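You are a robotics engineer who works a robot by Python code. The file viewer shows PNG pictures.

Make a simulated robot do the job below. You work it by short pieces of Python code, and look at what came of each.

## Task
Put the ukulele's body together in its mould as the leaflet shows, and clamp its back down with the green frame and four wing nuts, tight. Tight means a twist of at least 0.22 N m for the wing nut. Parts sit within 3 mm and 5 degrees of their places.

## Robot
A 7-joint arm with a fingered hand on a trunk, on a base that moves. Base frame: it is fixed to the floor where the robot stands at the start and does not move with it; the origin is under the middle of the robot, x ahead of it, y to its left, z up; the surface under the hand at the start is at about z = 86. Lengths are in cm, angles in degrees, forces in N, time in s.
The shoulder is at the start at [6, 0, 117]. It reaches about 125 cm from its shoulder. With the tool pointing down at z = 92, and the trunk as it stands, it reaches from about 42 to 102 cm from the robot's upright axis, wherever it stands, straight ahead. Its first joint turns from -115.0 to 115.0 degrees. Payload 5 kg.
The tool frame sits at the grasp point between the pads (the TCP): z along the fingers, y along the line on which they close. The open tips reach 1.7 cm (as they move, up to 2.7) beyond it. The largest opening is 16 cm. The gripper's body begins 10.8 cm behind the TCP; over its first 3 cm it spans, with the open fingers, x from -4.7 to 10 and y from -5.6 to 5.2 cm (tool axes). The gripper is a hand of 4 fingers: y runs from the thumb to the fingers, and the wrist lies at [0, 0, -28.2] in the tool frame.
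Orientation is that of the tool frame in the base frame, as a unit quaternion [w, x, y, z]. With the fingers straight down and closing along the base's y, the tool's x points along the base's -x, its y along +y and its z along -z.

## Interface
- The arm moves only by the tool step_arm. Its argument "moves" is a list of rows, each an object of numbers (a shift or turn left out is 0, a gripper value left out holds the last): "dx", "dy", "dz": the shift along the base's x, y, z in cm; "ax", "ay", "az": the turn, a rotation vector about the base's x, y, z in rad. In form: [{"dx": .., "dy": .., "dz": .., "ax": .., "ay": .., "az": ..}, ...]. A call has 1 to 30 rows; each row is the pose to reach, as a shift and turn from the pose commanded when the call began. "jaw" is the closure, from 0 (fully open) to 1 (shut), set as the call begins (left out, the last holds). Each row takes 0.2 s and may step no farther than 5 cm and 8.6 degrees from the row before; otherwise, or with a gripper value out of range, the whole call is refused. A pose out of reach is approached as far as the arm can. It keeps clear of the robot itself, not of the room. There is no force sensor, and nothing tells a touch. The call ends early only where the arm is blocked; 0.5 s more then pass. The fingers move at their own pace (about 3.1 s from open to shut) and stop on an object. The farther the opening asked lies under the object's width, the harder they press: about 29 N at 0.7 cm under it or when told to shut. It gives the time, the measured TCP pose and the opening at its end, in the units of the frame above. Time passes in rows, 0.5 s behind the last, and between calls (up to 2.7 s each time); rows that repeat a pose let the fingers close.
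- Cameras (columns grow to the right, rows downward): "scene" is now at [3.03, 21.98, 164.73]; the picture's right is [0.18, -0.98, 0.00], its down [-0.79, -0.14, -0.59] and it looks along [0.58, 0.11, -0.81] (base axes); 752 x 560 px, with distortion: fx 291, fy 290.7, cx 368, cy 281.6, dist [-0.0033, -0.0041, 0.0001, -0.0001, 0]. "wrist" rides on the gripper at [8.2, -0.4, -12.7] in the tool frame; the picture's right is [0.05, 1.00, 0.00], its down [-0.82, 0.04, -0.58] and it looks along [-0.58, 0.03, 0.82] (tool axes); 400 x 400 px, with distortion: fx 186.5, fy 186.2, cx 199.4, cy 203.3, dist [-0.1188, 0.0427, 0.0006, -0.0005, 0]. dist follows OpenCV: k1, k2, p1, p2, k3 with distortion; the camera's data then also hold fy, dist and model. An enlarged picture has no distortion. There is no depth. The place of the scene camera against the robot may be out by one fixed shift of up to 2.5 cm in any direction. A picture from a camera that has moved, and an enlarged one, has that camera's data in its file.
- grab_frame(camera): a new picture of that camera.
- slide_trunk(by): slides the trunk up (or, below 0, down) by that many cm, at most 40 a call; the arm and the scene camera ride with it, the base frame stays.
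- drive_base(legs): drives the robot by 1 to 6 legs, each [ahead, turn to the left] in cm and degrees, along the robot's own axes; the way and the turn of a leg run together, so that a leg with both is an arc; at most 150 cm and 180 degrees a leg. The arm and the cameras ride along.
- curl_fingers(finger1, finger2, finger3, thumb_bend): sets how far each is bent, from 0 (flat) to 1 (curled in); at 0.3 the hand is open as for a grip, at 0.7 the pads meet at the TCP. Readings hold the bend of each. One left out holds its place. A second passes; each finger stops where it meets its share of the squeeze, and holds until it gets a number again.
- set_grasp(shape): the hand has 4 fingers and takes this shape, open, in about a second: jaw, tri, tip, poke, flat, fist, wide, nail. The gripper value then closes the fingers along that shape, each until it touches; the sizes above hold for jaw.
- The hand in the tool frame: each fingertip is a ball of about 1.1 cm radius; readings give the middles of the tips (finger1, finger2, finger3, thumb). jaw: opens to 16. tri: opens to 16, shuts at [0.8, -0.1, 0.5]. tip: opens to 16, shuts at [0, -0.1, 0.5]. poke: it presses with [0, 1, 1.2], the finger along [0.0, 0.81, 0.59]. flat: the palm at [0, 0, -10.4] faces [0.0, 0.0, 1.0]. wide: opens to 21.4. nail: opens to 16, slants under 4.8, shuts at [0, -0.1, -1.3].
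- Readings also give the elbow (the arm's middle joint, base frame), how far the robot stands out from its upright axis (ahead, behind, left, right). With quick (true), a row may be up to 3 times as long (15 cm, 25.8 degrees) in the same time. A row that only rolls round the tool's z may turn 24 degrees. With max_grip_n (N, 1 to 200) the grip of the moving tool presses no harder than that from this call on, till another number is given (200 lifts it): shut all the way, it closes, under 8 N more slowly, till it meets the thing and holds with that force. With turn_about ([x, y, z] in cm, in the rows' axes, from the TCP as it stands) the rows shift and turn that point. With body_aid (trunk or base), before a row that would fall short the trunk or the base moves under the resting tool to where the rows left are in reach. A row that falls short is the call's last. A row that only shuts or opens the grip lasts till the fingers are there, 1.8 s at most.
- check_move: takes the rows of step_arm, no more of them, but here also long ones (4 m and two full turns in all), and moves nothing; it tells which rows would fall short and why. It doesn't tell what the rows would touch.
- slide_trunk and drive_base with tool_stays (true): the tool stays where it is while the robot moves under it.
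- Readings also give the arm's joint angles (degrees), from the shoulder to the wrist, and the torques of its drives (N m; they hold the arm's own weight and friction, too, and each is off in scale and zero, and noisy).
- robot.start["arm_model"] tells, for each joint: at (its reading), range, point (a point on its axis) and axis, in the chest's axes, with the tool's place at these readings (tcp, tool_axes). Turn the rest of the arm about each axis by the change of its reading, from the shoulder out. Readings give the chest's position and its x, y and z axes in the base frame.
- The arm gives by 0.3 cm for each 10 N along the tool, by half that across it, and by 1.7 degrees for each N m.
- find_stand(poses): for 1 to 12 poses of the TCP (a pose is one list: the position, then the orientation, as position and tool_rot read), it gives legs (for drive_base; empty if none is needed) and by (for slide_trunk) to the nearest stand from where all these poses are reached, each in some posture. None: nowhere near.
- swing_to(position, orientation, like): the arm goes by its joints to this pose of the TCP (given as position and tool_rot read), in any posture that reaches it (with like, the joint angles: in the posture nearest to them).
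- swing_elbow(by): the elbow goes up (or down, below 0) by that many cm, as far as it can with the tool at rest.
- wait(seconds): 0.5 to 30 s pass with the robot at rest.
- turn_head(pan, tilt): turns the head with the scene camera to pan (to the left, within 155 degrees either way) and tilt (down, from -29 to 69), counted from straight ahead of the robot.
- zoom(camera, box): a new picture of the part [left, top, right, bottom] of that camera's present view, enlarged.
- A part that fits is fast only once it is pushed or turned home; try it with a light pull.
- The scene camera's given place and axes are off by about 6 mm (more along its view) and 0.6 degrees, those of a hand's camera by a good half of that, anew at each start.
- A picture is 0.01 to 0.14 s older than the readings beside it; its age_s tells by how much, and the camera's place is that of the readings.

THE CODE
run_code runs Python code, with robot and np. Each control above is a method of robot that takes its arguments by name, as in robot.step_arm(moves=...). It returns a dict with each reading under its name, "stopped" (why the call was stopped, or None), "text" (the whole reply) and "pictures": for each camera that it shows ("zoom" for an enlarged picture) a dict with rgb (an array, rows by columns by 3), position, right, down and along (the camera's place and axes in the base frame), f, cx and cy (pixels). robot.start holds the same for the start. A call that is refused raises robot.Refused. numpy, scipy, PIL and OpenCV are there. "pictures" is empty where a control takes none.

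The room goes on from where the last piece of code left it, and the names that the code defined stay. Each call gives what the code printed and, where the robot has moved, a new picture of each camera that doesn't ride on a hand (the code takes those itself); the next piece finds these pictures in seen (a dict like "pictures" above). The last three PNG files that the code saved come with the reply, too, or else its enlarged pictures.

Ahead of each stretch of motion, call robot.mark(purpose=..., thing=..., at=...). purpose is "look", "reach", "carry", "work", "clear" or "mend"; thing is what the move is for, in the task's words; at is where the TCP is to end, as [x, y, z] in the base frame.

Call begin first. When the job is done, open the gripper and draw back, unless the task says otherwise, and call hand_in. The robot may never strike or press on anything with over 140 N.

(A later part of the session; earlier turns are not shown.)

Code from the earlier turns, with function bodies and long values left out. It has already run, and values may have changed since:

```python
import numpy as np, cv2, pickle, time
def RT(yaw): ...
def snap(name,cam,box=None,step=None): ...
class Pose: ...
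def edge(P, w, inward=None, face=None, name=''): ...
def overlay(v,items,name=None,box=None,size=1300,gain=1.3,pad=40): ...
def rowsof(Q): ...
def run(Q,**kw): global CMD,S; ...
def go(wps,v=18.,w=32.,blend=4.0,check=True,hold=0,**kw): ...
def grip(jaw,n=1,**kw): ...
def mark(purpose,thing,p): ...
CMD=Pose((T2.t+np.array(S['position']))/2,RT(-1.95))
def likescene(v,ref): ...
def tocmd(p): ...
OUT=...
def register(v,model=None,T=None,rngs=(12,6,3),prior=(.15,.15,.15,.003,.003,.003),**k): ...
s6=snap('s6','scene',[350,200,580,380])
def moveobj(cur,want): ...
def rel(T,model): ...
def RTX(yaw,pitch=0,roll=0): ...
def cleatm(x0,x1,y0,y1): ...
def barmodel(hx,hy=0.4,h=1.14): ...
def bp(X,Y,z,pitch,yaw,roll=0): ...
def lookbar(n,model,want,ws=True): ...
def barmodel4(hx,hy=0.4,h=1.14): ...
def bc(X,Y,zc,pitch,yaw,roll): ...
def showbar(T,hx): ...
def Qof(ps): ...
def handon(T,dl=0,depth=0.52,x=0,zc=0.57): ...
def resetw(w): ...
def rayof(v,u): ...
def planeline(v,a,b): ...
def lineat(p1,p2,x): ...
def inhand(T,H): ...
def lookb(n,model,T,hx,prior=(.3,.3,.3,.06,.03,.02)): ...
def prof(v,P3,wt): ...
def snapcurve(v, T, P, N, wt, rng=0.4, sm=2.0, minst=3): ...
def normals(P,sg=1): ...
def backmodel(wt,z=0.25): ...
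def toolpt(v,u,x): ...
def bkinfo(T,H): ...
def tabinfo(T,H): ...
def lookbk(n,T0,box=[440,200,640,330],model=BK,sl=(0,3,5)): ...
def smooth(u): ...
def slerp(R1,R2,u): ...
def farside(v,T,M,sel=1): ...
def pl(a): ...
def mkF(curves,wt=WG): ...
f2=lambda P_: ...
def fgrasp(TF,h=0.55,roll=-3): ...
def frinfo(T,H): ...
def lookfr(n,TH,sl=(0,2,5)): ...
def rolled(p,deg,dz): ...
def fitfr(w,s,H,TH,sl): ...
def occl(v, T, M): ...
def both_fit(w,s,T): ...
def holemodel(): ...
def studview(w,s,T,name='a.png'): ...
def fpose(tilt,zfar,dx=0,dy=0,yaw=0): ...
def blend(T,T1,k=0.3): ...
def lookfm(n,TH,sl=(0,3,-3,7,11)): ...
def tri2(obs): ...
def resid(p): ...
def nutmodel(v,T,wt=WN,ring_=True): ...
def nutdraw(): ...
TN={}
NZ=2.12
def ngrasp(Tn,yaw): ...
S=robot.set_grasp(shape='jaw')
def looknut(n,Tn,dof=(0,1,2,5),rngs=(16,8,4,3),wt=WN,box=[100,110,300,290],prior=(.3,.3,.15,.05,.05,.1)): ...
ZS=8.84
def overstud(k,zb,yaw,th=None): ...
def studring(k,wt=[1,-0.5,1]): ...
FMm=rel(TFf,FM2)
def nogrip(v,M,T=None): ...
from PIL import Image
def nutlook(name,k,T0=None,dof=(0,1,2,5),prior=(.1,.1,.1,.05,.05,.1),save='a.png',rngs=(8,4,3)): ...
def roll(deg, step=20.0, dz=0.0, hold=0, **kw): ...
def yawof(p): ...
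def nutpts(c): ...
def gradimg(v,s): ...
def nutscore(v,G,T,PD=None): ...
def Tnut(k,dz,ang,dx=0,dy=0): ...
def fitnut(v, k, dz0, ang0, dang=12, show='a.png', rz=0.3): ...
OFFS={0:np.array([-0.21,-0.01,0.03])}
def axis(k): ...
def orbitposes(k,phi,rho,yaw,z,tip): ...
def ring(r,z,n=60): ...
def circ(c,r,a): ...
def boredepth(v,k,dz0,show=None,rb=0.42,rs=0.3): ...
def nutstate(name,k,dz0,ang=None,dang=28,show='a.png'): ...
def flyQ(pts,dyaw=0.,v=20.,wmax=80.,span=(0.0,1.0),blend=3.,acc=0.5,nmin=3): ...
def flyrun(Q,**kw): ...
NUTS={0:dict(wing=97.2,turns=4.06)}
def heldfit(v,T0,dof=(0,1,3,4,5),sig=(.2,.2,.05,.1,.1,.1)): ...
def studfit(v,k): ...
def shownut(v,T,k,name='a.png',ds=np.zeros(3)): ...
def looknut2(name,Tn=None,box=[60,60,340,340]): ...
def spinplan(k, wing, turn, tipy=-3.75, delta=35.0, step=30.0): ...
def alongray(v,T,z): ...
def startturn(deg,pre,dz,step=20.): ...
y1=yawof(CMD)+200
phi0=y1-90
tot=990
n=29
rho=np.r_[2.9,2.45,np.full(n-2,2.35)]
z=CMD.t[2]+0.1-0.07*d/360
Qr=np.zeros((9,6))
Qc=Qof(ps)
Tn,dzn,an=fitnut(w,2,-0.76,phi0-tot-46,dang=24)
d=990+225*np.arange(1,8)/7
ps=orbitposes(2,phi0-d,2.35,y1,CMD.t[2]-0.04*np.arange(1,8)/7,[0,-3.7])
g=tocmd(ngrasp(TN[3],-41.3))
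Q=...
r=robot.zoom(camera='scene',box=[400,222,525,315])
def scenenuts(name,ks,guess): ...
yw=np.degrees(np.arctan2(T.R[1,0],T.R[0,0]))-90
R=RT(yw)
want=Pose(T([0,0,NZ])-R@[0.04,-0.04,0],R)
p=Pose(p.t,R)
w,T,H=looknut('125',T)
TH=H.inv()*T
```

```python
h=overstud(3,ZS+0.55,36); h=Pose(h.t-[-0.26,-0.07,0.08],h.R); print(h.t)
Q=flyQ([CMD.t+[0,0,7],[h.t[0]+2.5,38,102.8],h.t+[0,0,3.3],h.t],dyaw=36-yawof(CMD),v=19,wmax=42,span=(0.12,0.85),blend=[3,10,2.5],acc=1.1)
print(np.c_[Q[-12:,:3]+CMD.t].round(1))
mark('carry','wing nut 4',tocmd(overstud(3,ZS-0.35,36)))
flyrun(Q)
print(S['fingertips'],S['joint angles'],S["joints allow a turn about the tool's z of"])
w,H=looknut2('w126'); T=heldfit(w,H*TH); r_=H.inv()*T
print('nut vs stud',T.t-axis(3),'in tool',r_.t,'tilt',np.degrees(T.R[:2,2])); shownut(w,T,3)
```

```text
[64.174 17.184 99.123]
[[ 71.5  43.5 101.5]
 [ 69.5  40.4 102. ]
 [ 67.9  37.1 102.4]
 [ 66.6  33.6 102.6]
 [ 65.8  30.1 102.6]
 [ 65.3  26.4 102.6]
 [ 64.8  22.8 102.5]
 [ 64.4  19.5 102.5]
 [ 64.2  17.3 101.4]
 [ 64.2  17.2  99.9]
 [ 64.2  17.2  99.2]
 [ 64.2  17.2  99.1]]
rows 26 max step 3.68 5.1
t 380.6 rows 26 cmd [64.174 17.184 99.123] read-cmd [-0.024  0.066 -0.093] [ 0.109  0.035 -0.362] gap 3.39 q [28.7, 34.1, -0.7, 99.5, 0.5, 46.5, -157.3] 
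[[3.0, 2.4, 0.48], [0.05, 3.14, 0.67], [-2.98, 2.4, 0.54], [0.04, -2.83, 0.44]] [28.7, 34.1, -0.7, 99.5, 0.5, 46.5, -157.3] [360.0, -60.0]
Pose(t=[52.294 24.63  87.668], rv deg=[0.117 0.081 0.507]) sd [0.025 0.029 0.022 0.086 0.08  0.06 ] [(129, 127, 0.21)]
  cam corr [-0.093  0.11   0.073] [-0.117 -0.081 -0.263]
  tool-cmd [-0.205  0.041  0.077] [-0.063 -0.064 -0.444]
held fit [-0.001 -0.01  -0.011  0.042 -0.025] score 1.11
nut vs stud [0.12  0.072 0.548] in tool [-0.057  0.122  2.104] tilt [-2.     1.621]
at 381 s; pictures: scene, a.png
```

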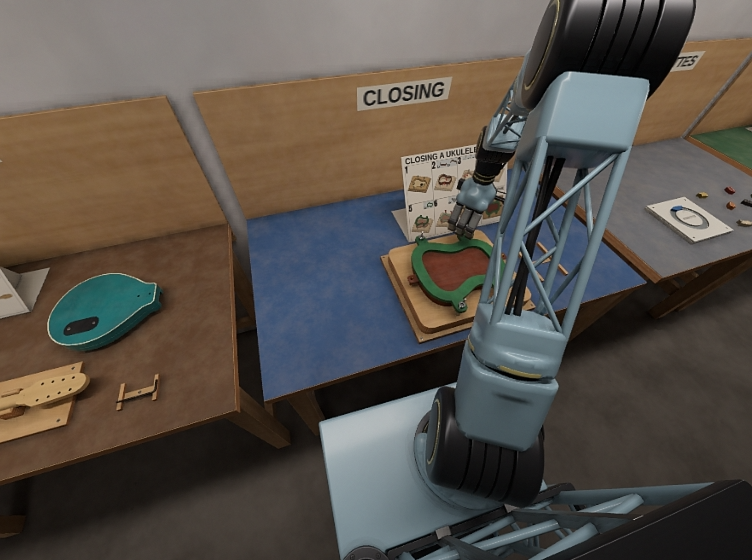

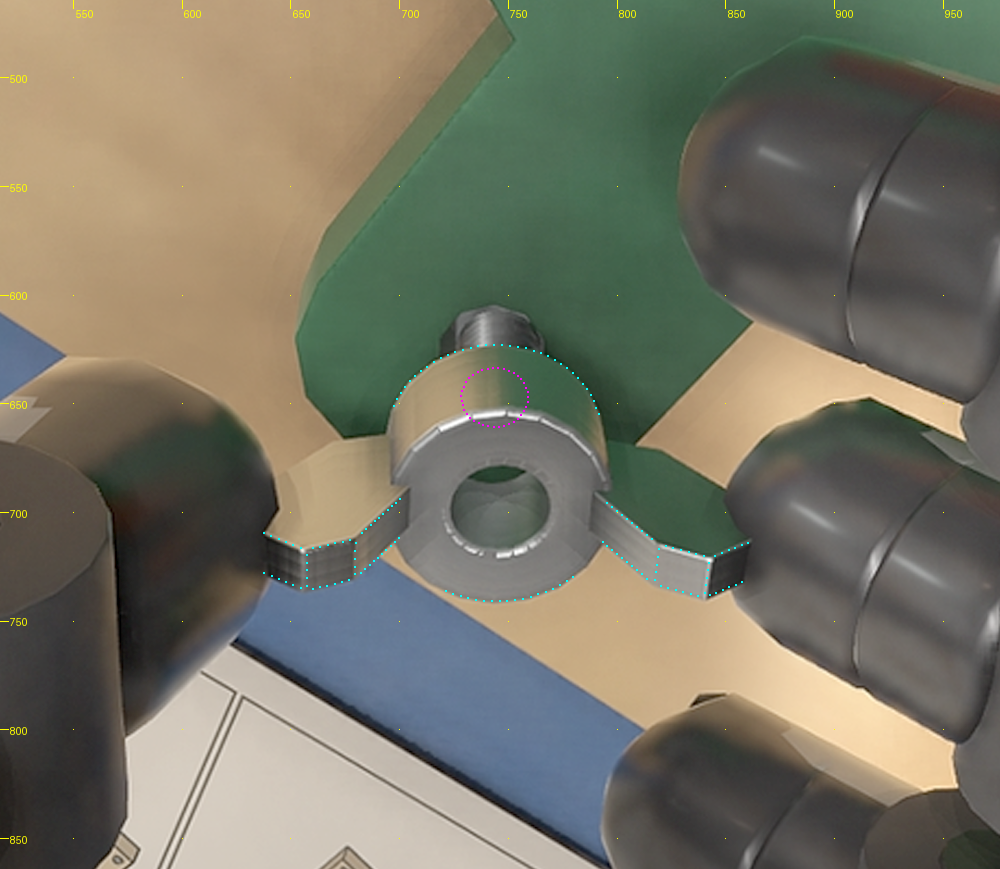

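```python
TH=r_
p=Pose(CMD.t+[-0.085,-0.075,-1.06],CMD.R)
go([Pose(p.t+[0,0,0.7],p.R),p],v=1.8,blend=0.1)
w,H=looknut2('w127'); T=heldfit(w,H*TH); r_=H.inv()*T
print('nut vs stud',T.t-axis(3),'in tool',r_.t,'tilt',np.degrees(T.R[:2,2]),S['fingertips'],'axis in tool',H.inv()(axis(3)+[0,0,-0.35])); shownut(w,T,3); boredepth(w,3,-0.35,'b.png');
```

```text
t 381.8 rows 5 cmd [64.089 17.109 98.063] read-cmd [-0.079  0.051  0.197] [ 0.074  0.144 -0.362] gap 3.34 q [28.9, 34.6, -0.6, 99.9, 0.5, 45.6, -157.4] 
Pose(t=[52.323 24.603 87.669], rv deg=[0.087 0.082 0.489]) sd [0.024 0.027 0.022 0.084 0.078 0.067] [(119, 118, 0.2)]
  cam corr [-0.118  0.125  0.064] [-0.087 -0.082 -0.245]
  tool-cmd [-0.258  0.058  0.217] [-0.05  -0.01  -0.426]
held fit [-0.028 -0.028 -0.002 -0.028 -0.005] score 1.04
nut vs stud [-0.004  0.045 -0.372] in tool [-0.088  0.138  2.104] tilt [-1.102  0.229] [[3.0, 2.4, 0.48], [0.01, 3.02, 0.54], [-2.98, 2.4, 0.54], [-0.03, -2.94, 0.41]] axis in tool [-0.064  0.099  2.082]
stud tip 0.795 under the nut top -> nut dz -0.355 score 1.08 0.47 shift [-0.037  0.026]
at 382 s; pictures: scene, a.png, b.png
```

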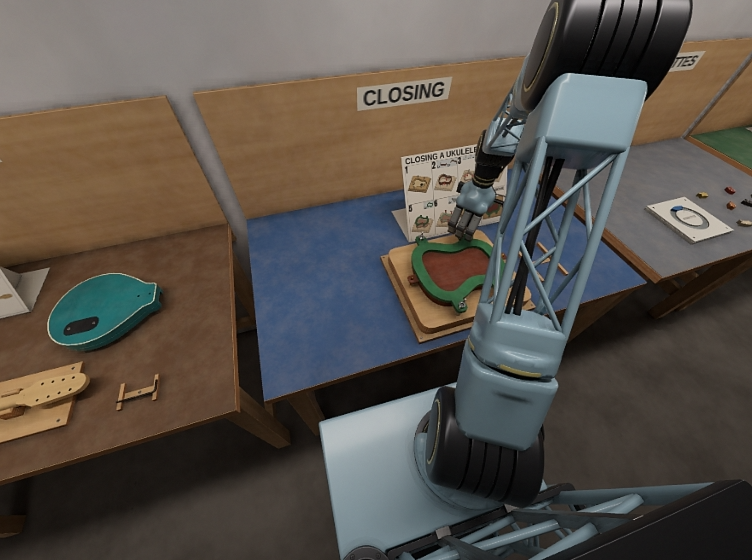

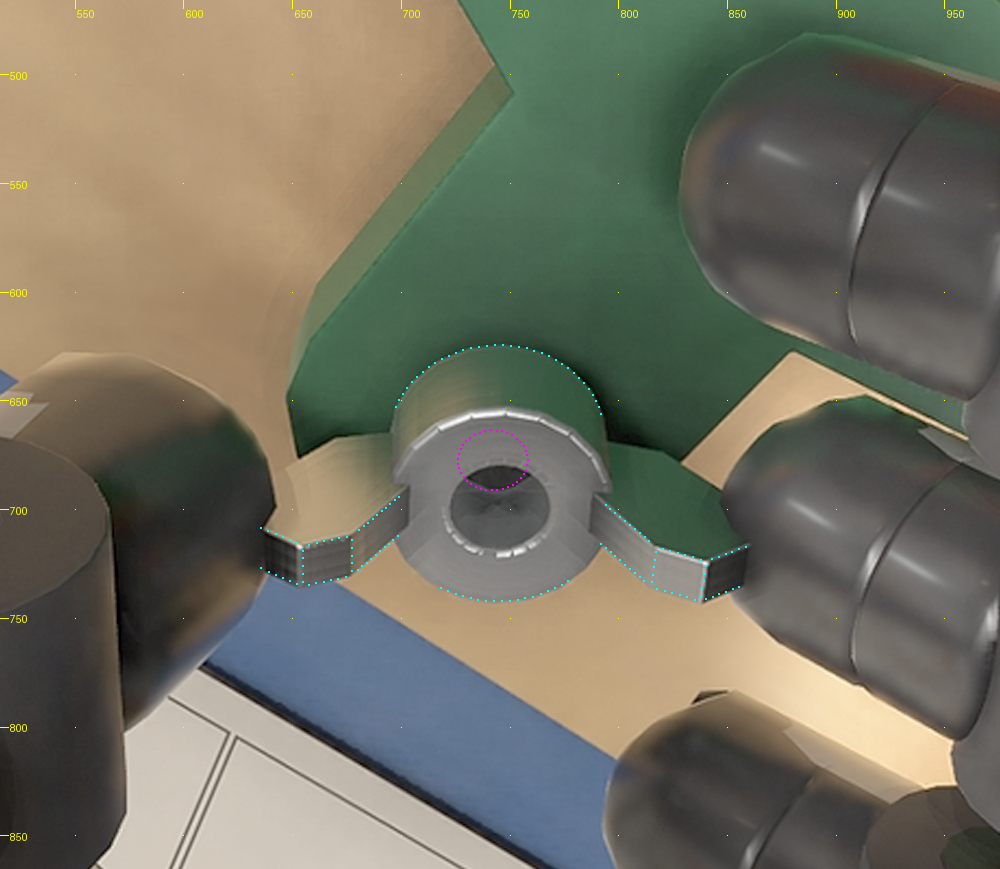

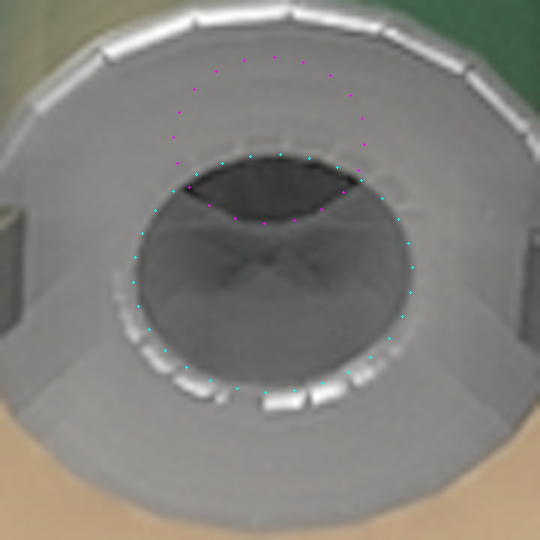

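```python
NUTS[3]=dict(start=np.degrees(np.arctan2(T.R[1,0],T.R[0,0]))); print(NUTS[3])
n=15; a=np.arange(1,n+1)/n; Q=np.zeros((n,6)); Q[:,5]=-np.radians(300)*a; Q[:,1]=0.10*a; Q[:,2]=-0.08*a
mark('work','wing nut 4',Pose(CMD.t+Q[-1,:3],CMD.R))
run(Q,jaw=0.81,max_grip_n=12)
w,H,Tn,dzn,an=nutstate('w128',3,-0.45); boredepth(w,3,-0.45,'b.png');
```

```text
{'start': np.float64(125.23061616379097)}
t 385.3 rows 15 cmd [64.089 17.209 97.983] read-cmd [-0.039  0.051  0.027] [ 0.17  -0.153  0.   ] gap 3.12 q [-14.0, 56.3, -67.2, 99.9, 57.5, 65.6, 100.3] 
yaw 96.0 J7 100.3 tau7 0.16 tips [-0.04, 2.62, 0.59] [-0.02, -2.76, 0.36] [80.0, -360.0]
Pose(t=[52.336 24.78  87.652], rv deg=[0.207 0.027 0.26 ]) sd [0.026 0.011 0.015 0.03  0.062 0.038] [(329, 321, 0.1)]
  cam corr [-0.057  0.015  0.119] [-0.207 -0.028 -0.016]
  tool-cmd [-0.211 -0.051  0.154] [-0.121 -0.105 -0.016]
nut dz -0.319 side -0.038 wing 161.8 (vs hand y -24.2) in tool [-0.132  0.079  1.909] score 0.955
stud tip 0.750 under the nut top -> nut dz -0.400 score 1.18 0.49 shift [-0.    0.06]
at 385 s; pictures: scene, a.png, b.png
```

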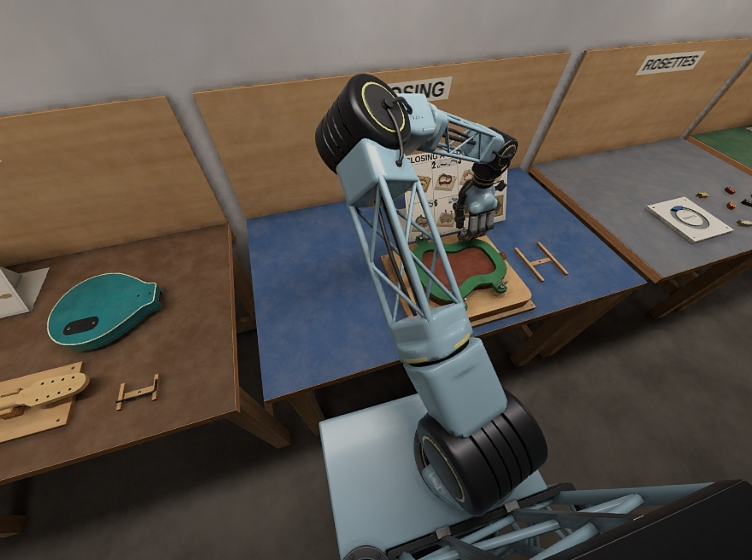

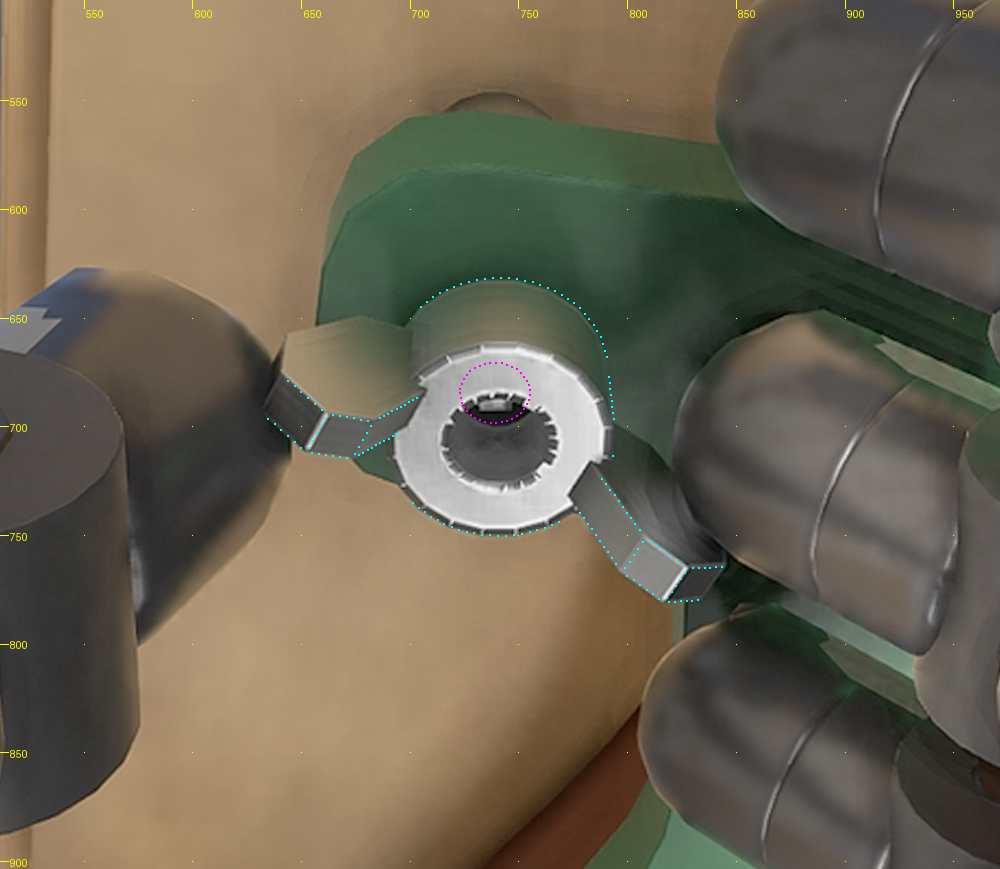

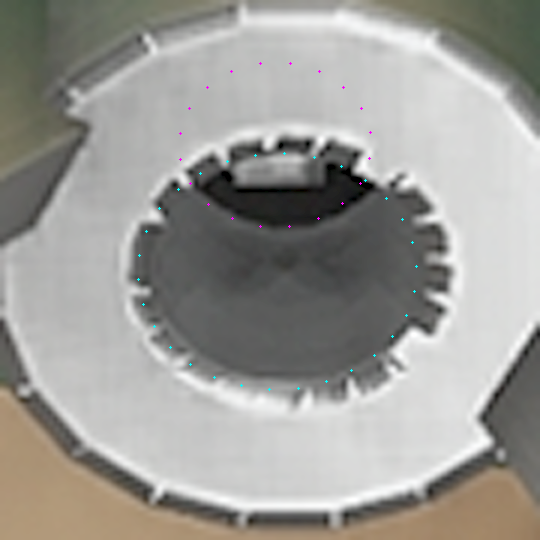

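```python
OFFS[3]=np.array([-0.21,0.0,0.1])
mark('work','wing nut 4',CMD)
roll(70,step=17.5)
y0=yawof(CMD); phi0=y0-90; tot=853; n=30
d=np.r_[0,0,20+(tot-20)*np.arange(0,n-2)/(n-3)]; rho=np.r_[3.7,2.95,2.45,np.full(n-3,2.33)]
yaw=y0+np.r_[0,0,4+8.26*np.arange(0,n-2)]; z=CMD.t[2]+0.05-0.07*d/360
ps=orbitposes(3,phi0-d,rho,yaw,z,[0,-3.7]); ps[0]=Pose(CMD.t+[0,0,0.03],CMD.R)
Q=Qof(ps); Q[:,3:]=0; Q[:,5]=np.radians(yaw-y0)
c=robot.check_move(moves=rowsof(Q)); print(c['text'][:60],yaw[-1],S['joint angles'],S['fingertips'])
assert 'every row is in reach' in c['text']
mark('work','wing nut 4',ps[-1])
run(Q,jaw=0.675)
print(S['fingertips'],S['joint angles'])
w,H=looknut2('w129'); Tn,dzn,an=fitnut(w,3,-0.7,phi0-tot-36,dang=24); boredepth(w,3,-0.7,'b.png'); print('turned',0.4+(-18.2-an)/360, phi0-tot-an)
```

```text
t 386.7 rows 4 cmd [64.089 17.209 97.983] read-cmd [-0.079 -0.029  0.027] [-0.112 -0.026 -0.122] gap 2.99 q [-17.1, 64.0, -76.0, 100.1, 65.7, 73.0, 165.9] 
every row is in reach
fingertips at the last pose, as now be 253.01999999999998 [-17.1, 64.0, -76.0, 100.1, 65.7, 73.0, 165.9] [[2.96, 2.59, 0.61], [-0.04, 2.62, 0.59], [-2.98, 2.57, 0.62], [-0.02, -2.76, 0.36]]
t 393.6 rows 30 cmd [65.347 16.884 97.867] read-cmd [-0.137 -0.024  0.063] [-0.116 -0.228 -0.013] gap 5.4 q [3.6, 41.0, -35.9, 98.1, 30.0, 50.6, -37.3] 
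[[2.95, 3.62, 0.6], [0.01, 3.66, 0.58], [-2.95, 3.6, 0.66], [-0.03, -4.15, 0.53]] [3.6, 41.0, -35.9, 98.1, 30.0, 50.6, -37.3]
Pose(t=[52.234 24.705 87.721], rv deg=[0.155 0.118 0.189]) sd [0.027 0.024 0.013 0.056 0.079 0.048] [(211, 210, 0.18)]
  cam corr [0.012 0.085 0.016] [-0.154 -0.118  0.055]
  tool-cmd [-0.164 -0.008  0.118] [-0.212 -0.232  0.048]
nut dz -0.791 side 0.075 wing -945.4 (vs hand y -28.4) in tool [ 0.007 -1.502  2.222] score 0.920
stud tip 0.450 under the nut top -> nut dz -0.700 score 1.99 0.35 shift [-0.06   0.061]
turned 2.975450203973885 28.362073430598684
at 394 s; pictures: scene, a.png, b.png
```

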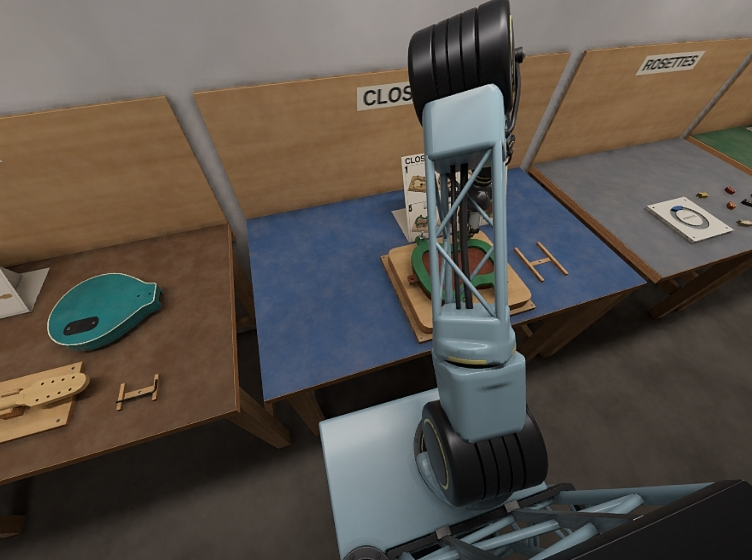

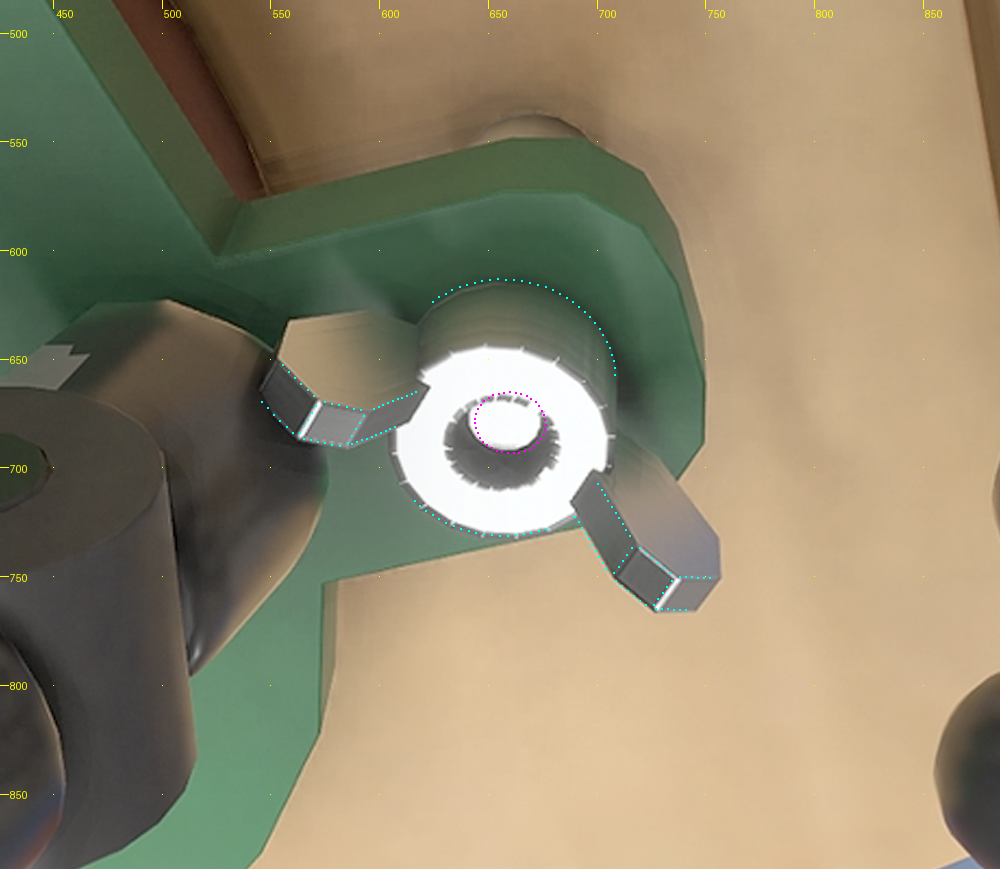

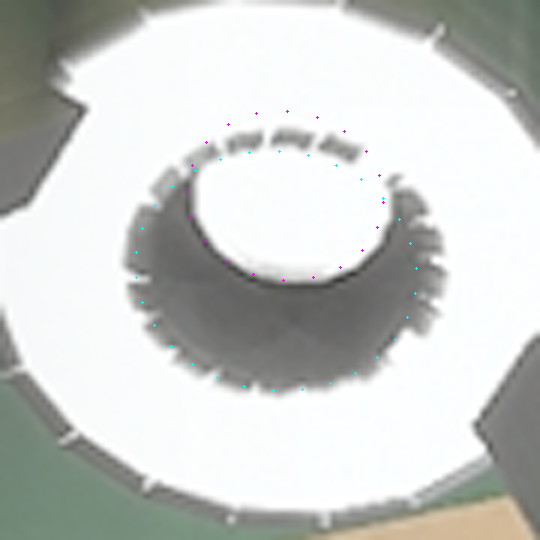

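```python
y0=yawof(CMD)%360; n1=13; n2=9
phi1=np.r_[-917-365*np.arange(1,n1)/(n1-1),-1283]
j=np.arange(1,n2+1)/n2; s=0.5-0.5*np.cos(np.pi*j); phi2=phi1[-1]+(-1135-phi1[-1])*s
rho2=np.interp(s,[0,0.35,0.6,0.8,1],[2.33,2.7,3.3,3.7,3.72])
phi=np.r_[phi1,phi2]; rho=np.r_[np.full(n1,2.33),rho2]; yaw=y0+(395-y0)*np.arange(1,n1+n2+1)/(n1+n2)
z=np.r_[np.full(n1,CMD.t[2]),CMD.t[2]+(97.74-CMD.t[2])*s]
OFFS[3]=np.array([-0.22,0.03,0.1])
ps=orbitposes(3,phi,rho,yaw,z,[0,-3.7])
Q=Qof(ps); Q[:,3:]=0; Q[:,5]=np.radians(yaw-y0)
c=robot.check_move(moves=rowsof(Q)); assert 'every row is in reach' in c['text'], c['text']
mark('work','wing nut 4',ps[-1])
run(Q)
w,H,Tn,dzn,an=nutstate('w130',3,-0.83); boredepth(w,3,-0.83,'b.png');
```

```text
t 398.5 rows 22 cmd [64.058 17.236 97.74 ] read-cmd [-0.258 -0.136  0.05 ] [ 0.04   0.253 -0.196] gap 5.22 q [28.7, 35.0, -0.9, 100.0, 0.7, 45.2, -156.7] 
yaw 35.0 J7 -156.7 tau7 0.3 tips [0.01, 3.66, 0.58] [0.1, -3.89, 0.39] [360.0, -60.0]
Pose(t=[52.319 24.674 87.735], rv deg=[0.088 0.07  0.427]) sd [0.022 0.025 0.021 0.079 0.078 0.063] [(117, 116, 0.21)]
  cam corr [-0.094  0.06  -0.003] [-0.088 -0.07  -0.183]
  tool-cmd [-0.332 -0.095  0.075] [-0.068  0.057 -0.281]
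nut dz -0.858 side -0.051 wing 139.0 (vs hand y 14.2) in tool [-0.163  0.11   2.126] score 0.920
stud tip 0.320 under the nut top -> nut dz -0.830 score 0.78 0.39 shift [-0.051  0.013]
at 398 s; pictures: scene, a.png, b.png
```

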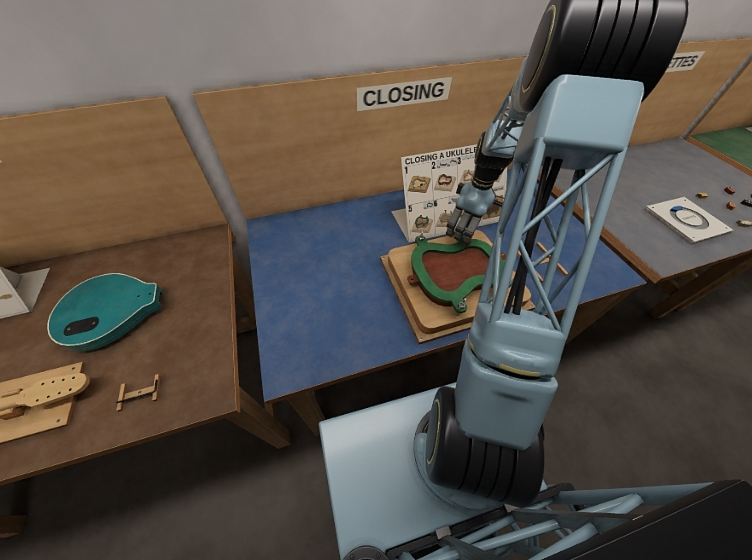

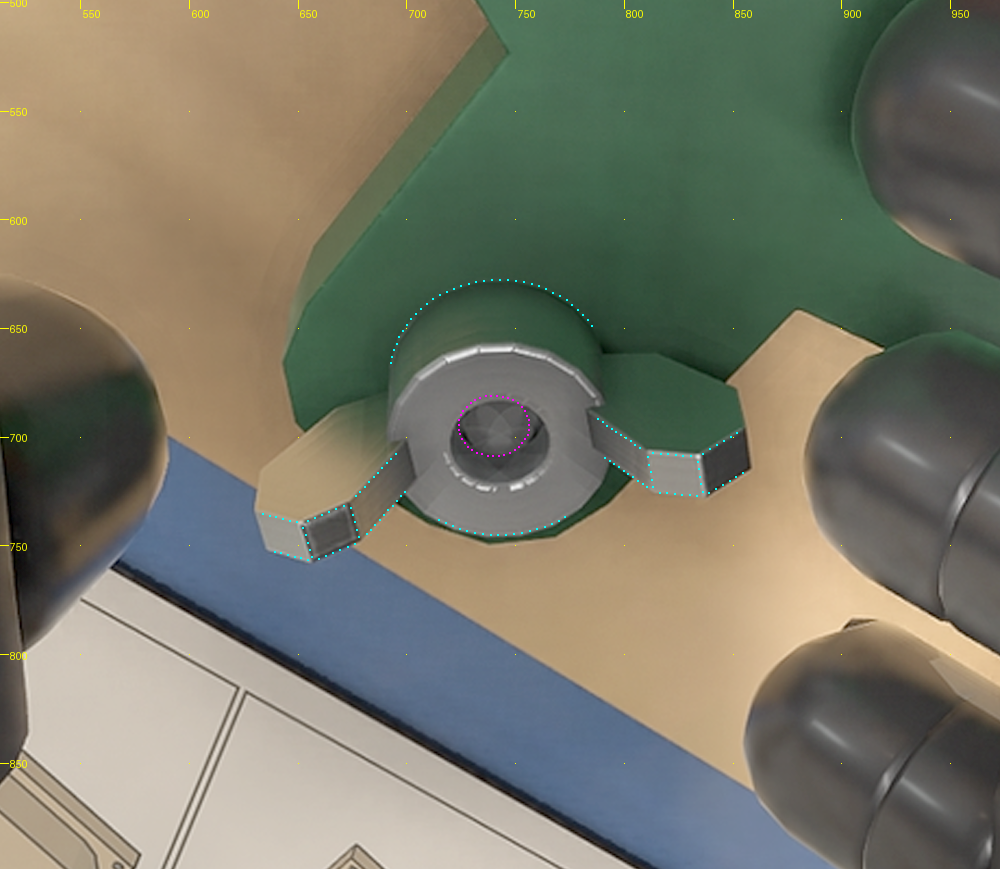

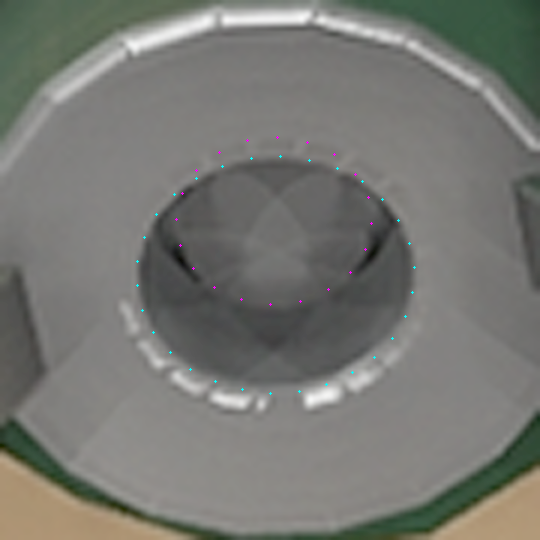

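```python
p=Pose(CMD.t+[0.075,0.12,0.0],RT(48.5))
mark('reach','wing nut 4',p)
go([p],w=40)
grip(0.81,2,max_grip_n=18)
print(S['fingertips'],S['joint torques'])
LOG=[]; cnt=[131]
def lagof(an): return (an-yawof(CMD)-90+90)%180-90
def measure(k,lag0,show='a.png',dang=16):
    nm='w%d'%cnt[0]; cnt[0]+=1
    import io,contextlib
    with contextlib.redirect_stdout(io.StringIO()):
        w,H=looknut2(nm); T,dz,an=fitnut(w,k,-0.86,yawof(CMD)+90+lag0,dang=dang,show=show,rz=0.2)
    tw=(yawof(H)-yawof(CMD)+180)%360-180; r=(H.inv()*T).t
    print('%s yaw %.1f wing %.1f lag %.1f twist %.2f tau7 %.2f dz %.2f in tool %s f2 %s th %s'%(nm,yawof(CMD),an%180,lagof(an),tw,S['joint torques'][6],dz,r.round(2),S['fingertips'][1],S['fingertips'][3]))
    LOG.append((k,yawof(CMD),an,tw,S['joint torques'][6])); return lagof(an),an,r
lag,an,r=measure(3,0)
mark('work','wing nut 4',CMD)
for st in (60,40,40):
    roll(st,step=10); l2,an,r=measure(3,lag+8,dang=20)
    if abs(l2-lag)>3: break
    lag=l2
```

```text
t 399.5 rows 3 cmd [64.133 17.356 97.74 ] read-cmd [-0.153 -0.036 -0.01 ] [-0.303  0.115  0.018] gap 5.22 q [34.2, 35.1, 6.8, 100.1, -5.8, 45.1, -165.0] 
t 401.2 rows 2 cmd [64.133 17.356 97.74 ] read-cmd [ 0.117 -0.226  0.06 ] [ 0.    -0.    -0.086] gap 3.18 q [34.3, 35.2, 6.8, 99.9, -5.7, 45.2, -165.0] 
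tips [[3.05, 1.96, 0.41], [0.01, 3.1, 0.67], [-3.01, 1.83, 0.4], [0.01, -2.75, 0.22]] bend [0.67, 0.6, 0.66, 0.62]
[[3.05, 1.96, 0.41], [0.01, 3.1, 0.67], [-3.01, 1.83, 0.4], [0.01, -2.75, 0.22]] [-1.1, -36.2, 3.02, -8.91, 0.18, 1.29, 0.22]
w131 yaw 48.5 wing 139.1 lag 0.6 twist -0.19 tau7 0.22 dz -0.83 in tool [0.02 0.25 2.12] f2 [0.01, 3.1, 0.67] th [0.01, -2.75, 0.22]
t 402.9 rows 6 cmd [64.133 17.356 97.74 ] read-cmd [ 0.087 -0.276  0.09 ] [-0.137 -0.217 -0.092] gap 3.2 q [24.3, 35.1, -6.7, 100.1, 5.4, 44.9, -114.0] 
w132 yaw -11.5 wing 87.0 lag 8.5 twist -0.10 tau7 0.08 dz -0.96 in tool [0.19 0.09 2.22] f2 [-0.04, 2.83, 0.59] th [-0.02, -2.97, 0.39]
at 403 s; pictures: scene, a.png
```

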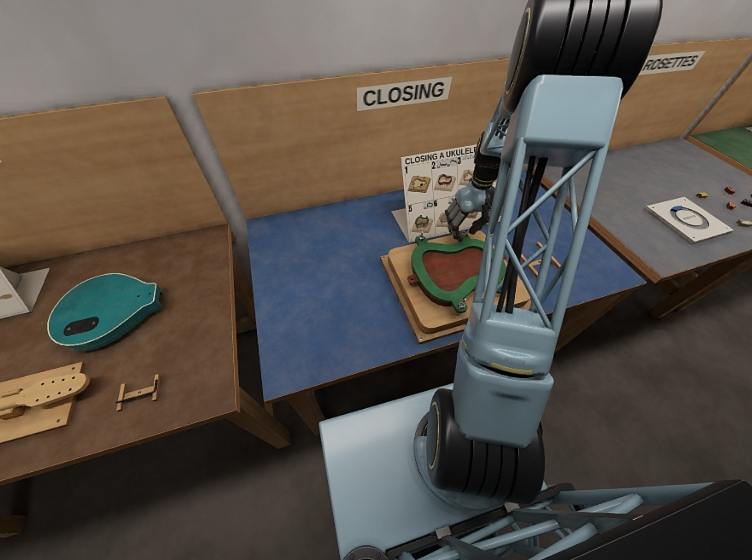

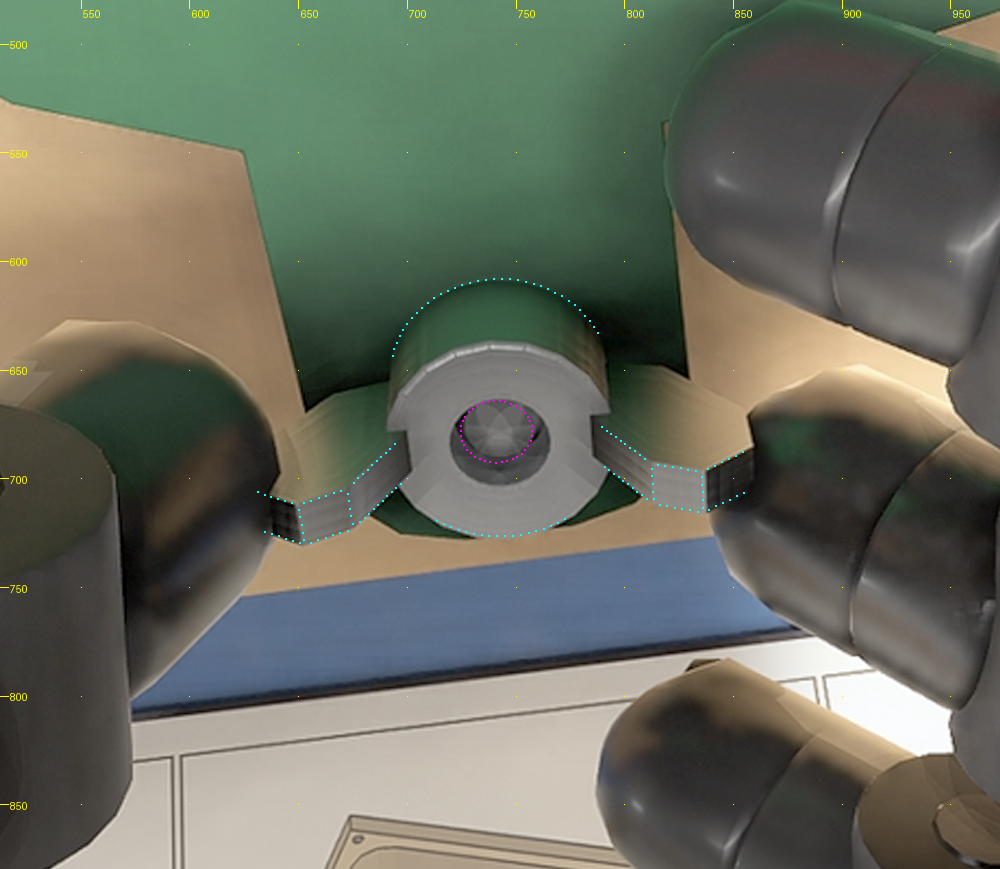

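```python
roll(20,step=5); lag,an,r=measure(3,18,dang=20)
```

```text
t 404.9 rows 4 cmd [64.133 17.356 97.74 ] read-cmd [-0.093  0.034  0.15 ] [ 0.031  0.11  -0.076] gap 3.06 q [20.1, 35.6, -12.2, 99.9, 9.9, 45.7, -97.3] 
w133 yaw -31.5 wing 87.8 lag 29.3 twist -0.21 tau7 -0.04 dz -0.95 in tool [ 0.09 -0.19  2.23] f2 [0.0, 2.57, 0.74] th [-0.01, -2.85, 0.51]
at 405 s; pictures: scene, a.png
```

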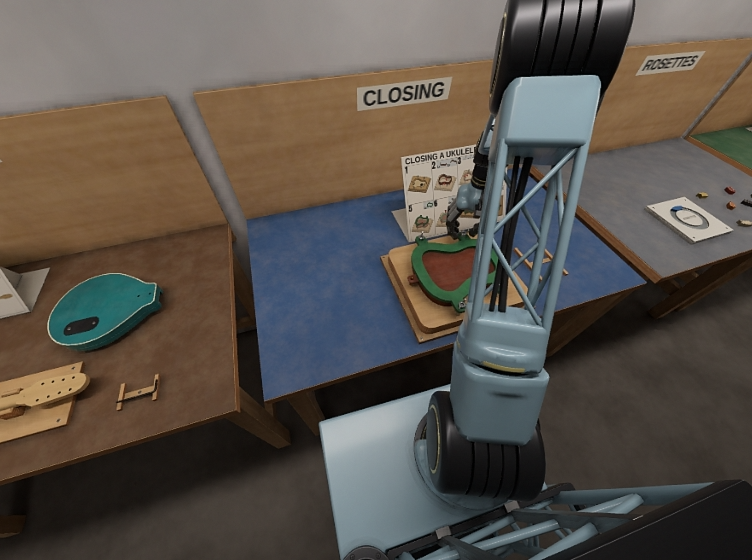

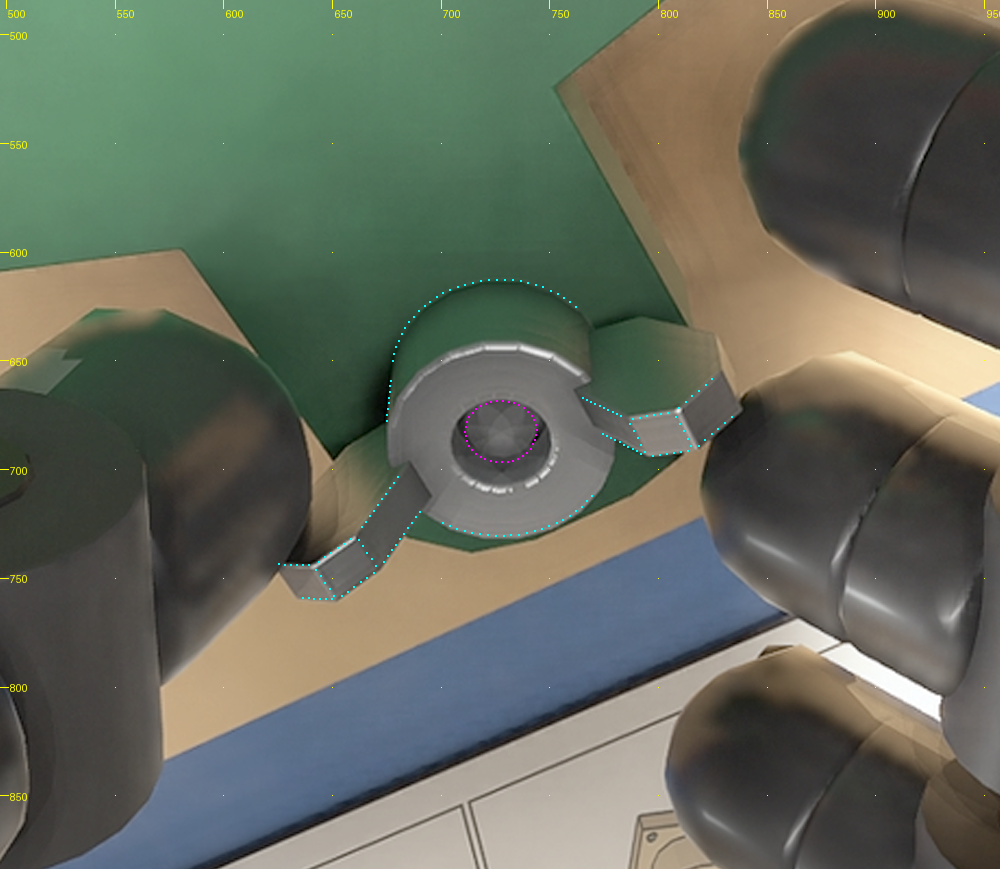

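```python
mark('reach','wing nut 4',CMD)
roll(104,step=17.5); lag,an,r=measure(3,-46,dang=12)
```

```text
t 406.6 rows 6 cmd [64.133 17.356 97.74 ] read-cmd [-0.103  0.004  0.17 ] [-0.212 -0.087 -0.344] gap 3.11 q [2.1, 40.6, -37.6, 100.1, 31.0, 50.0, -9.6] 
w134 yaw -135.5 wing 87.4 lag -47.1 twist -0.23 tau7 0.06 dz -0.91 in tool [-0.23 -0.2   2.15] f2 [0.0, 2.57, 0.74] th [-0.01, -2.78, 0.35]
at 407 s; pictures: scene, a.png
```

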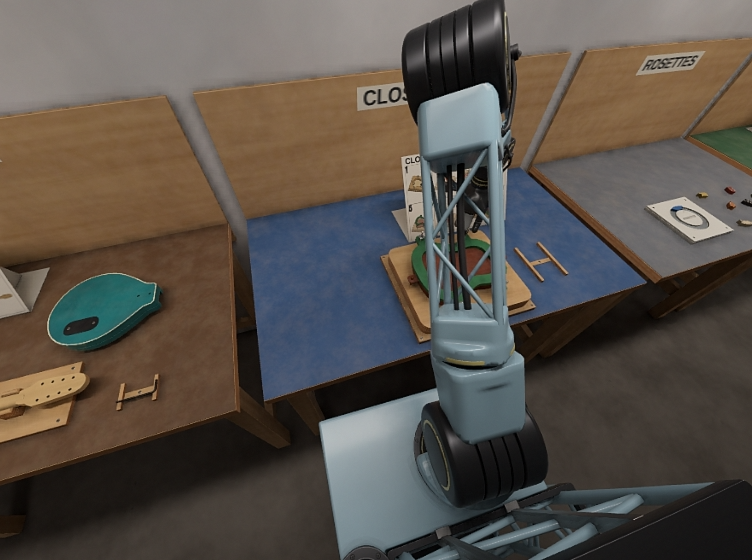

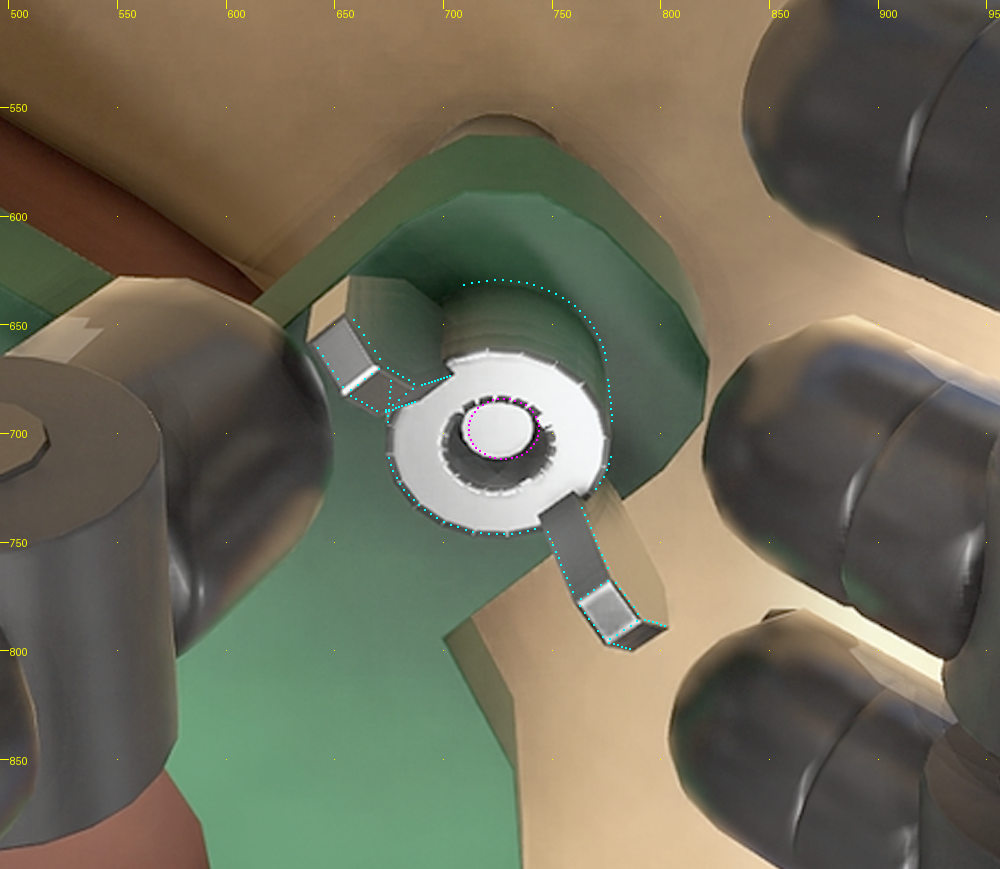

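```python
def turnstep(deg,pre=(0,0,0),step=4.,**kw):
    n=max(1,int(np.ceil(deg/step))); Q=np.zeros((n,6)); Q[:,:3]=pre; Q[:,5]=-np.radians(deg)*np.arange(1,n+1)/n; return run(Q,**kw)
def tau7(n=4):
    v=[S['joint torques'][6]]+[robot.wait(seconds=0.5)['joint torques'][6] for _ in range(n-1)]; return np.mean(v),v
mark('work','wing nut 4',Pose(CMD.t+[-0.17,-0.05,0],CMD.R))
turnstep(12,pre=[-0.17,-0.05,0],jaw=0.856,max_grip_n=20); lag,an,r=measure(3,-36,dang=12)
turnstep(8); lag,an,r=measure(3,-32,dang=12); print(tau7(3))
```

```text
t 407.7 rows 3 cmd [63.963 17.306 97.74 ] read-cmd [ 0.007 -0.006 -0.03 ] [-0.    0.   -0.09] gap 2.42 q [0.8, 41.4, -39.9, 100.1, 33.2, 50.9, 0.4] 
w135 yaw -147.5 wing 85.6 lag -36.9 twist -0.09 tau7 0.07 dz -0.93 in tool [-0.06 -0.11  2.13] f2 [0.01, 2.19, 0.57] th [0.03, -2.48, 0.37]
t 408.5 rows 2 cmd [63.963 17.306 97.74 ] read-cmd [-0.083  0.024  0.08 ] [0.088 0.136 0.322] gap 2.25 q [-0.2, 42.0, -41.4, 100.1, 34.5, 51.5, 7.0] 
w136 yaw -155.5 wing 83.7 lag -30.8 twist 0.35 tau7 0.11 dz -0.87 in tool [-0.01 -0.15  2.12] f2 [0.01, 2.19, 0.57] th [-0.07, -2.44, 0.51]
(np.float64(0.24666666666666667), [0.11, 0.33, 0.3])
at 410 s; pictures: scene, a.png
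```

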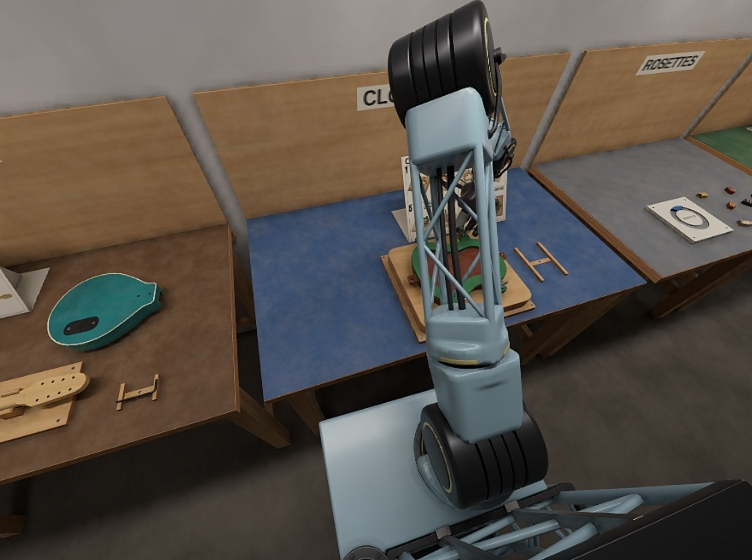

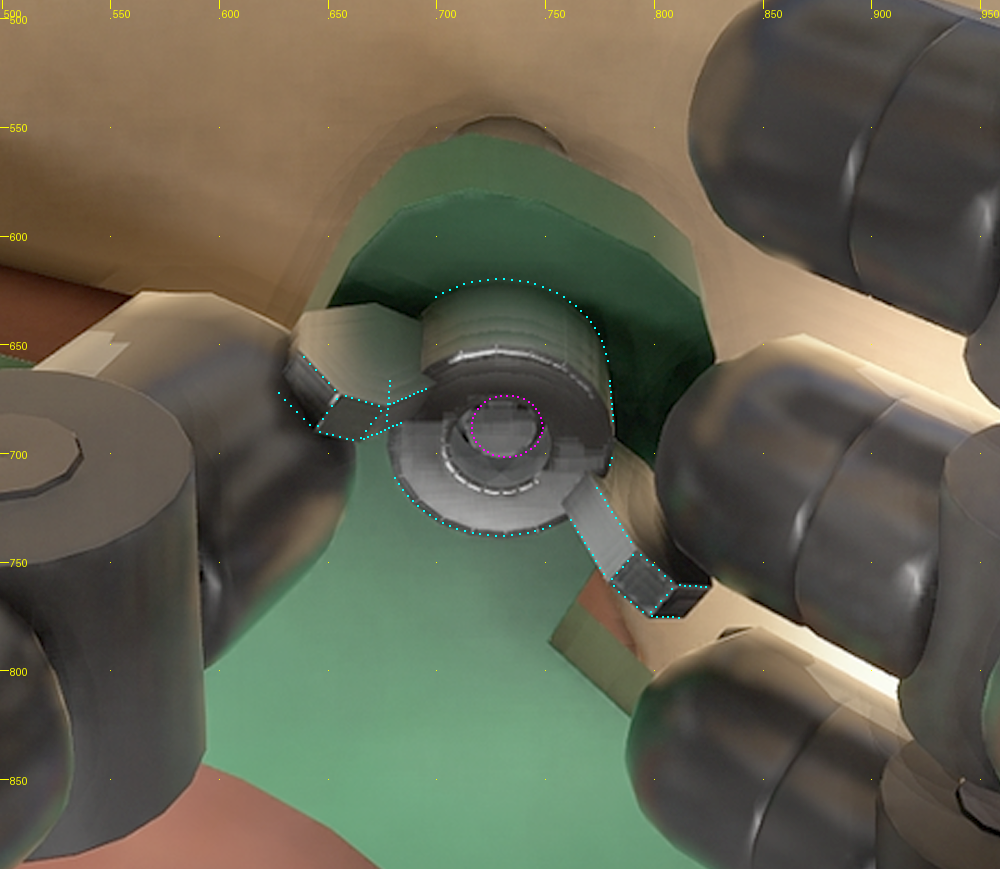

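```python
turnstep(6,step=3); lag,an,r=measure(3,-29,dang=12); print(tau7(4))
```

```text
t 410.3 rows 2 cmd [63.963 17.306 97.74 ] read-cmd [-0.103  0.044 -0.03 ] [-0.018  0.113  0.142] gap 2.43 q [-1.1, 42.5, -42.8, 100.2, 35.5, 51.9, 12.4] 
w137 yaw -161.5 wing 78.0 lag -30.5 twist 0.36 tau7 0.22 dz -0.85 in tool [ 0.02 -0.08  2.03] f2 [0.01, 2.19, 0.57] th [0.03, -2.38, 0.36]
(np.float64(0.23), [0.22, 0.19, 0.28, 0.23])
at 412 s; pictures: scene, a.png
```

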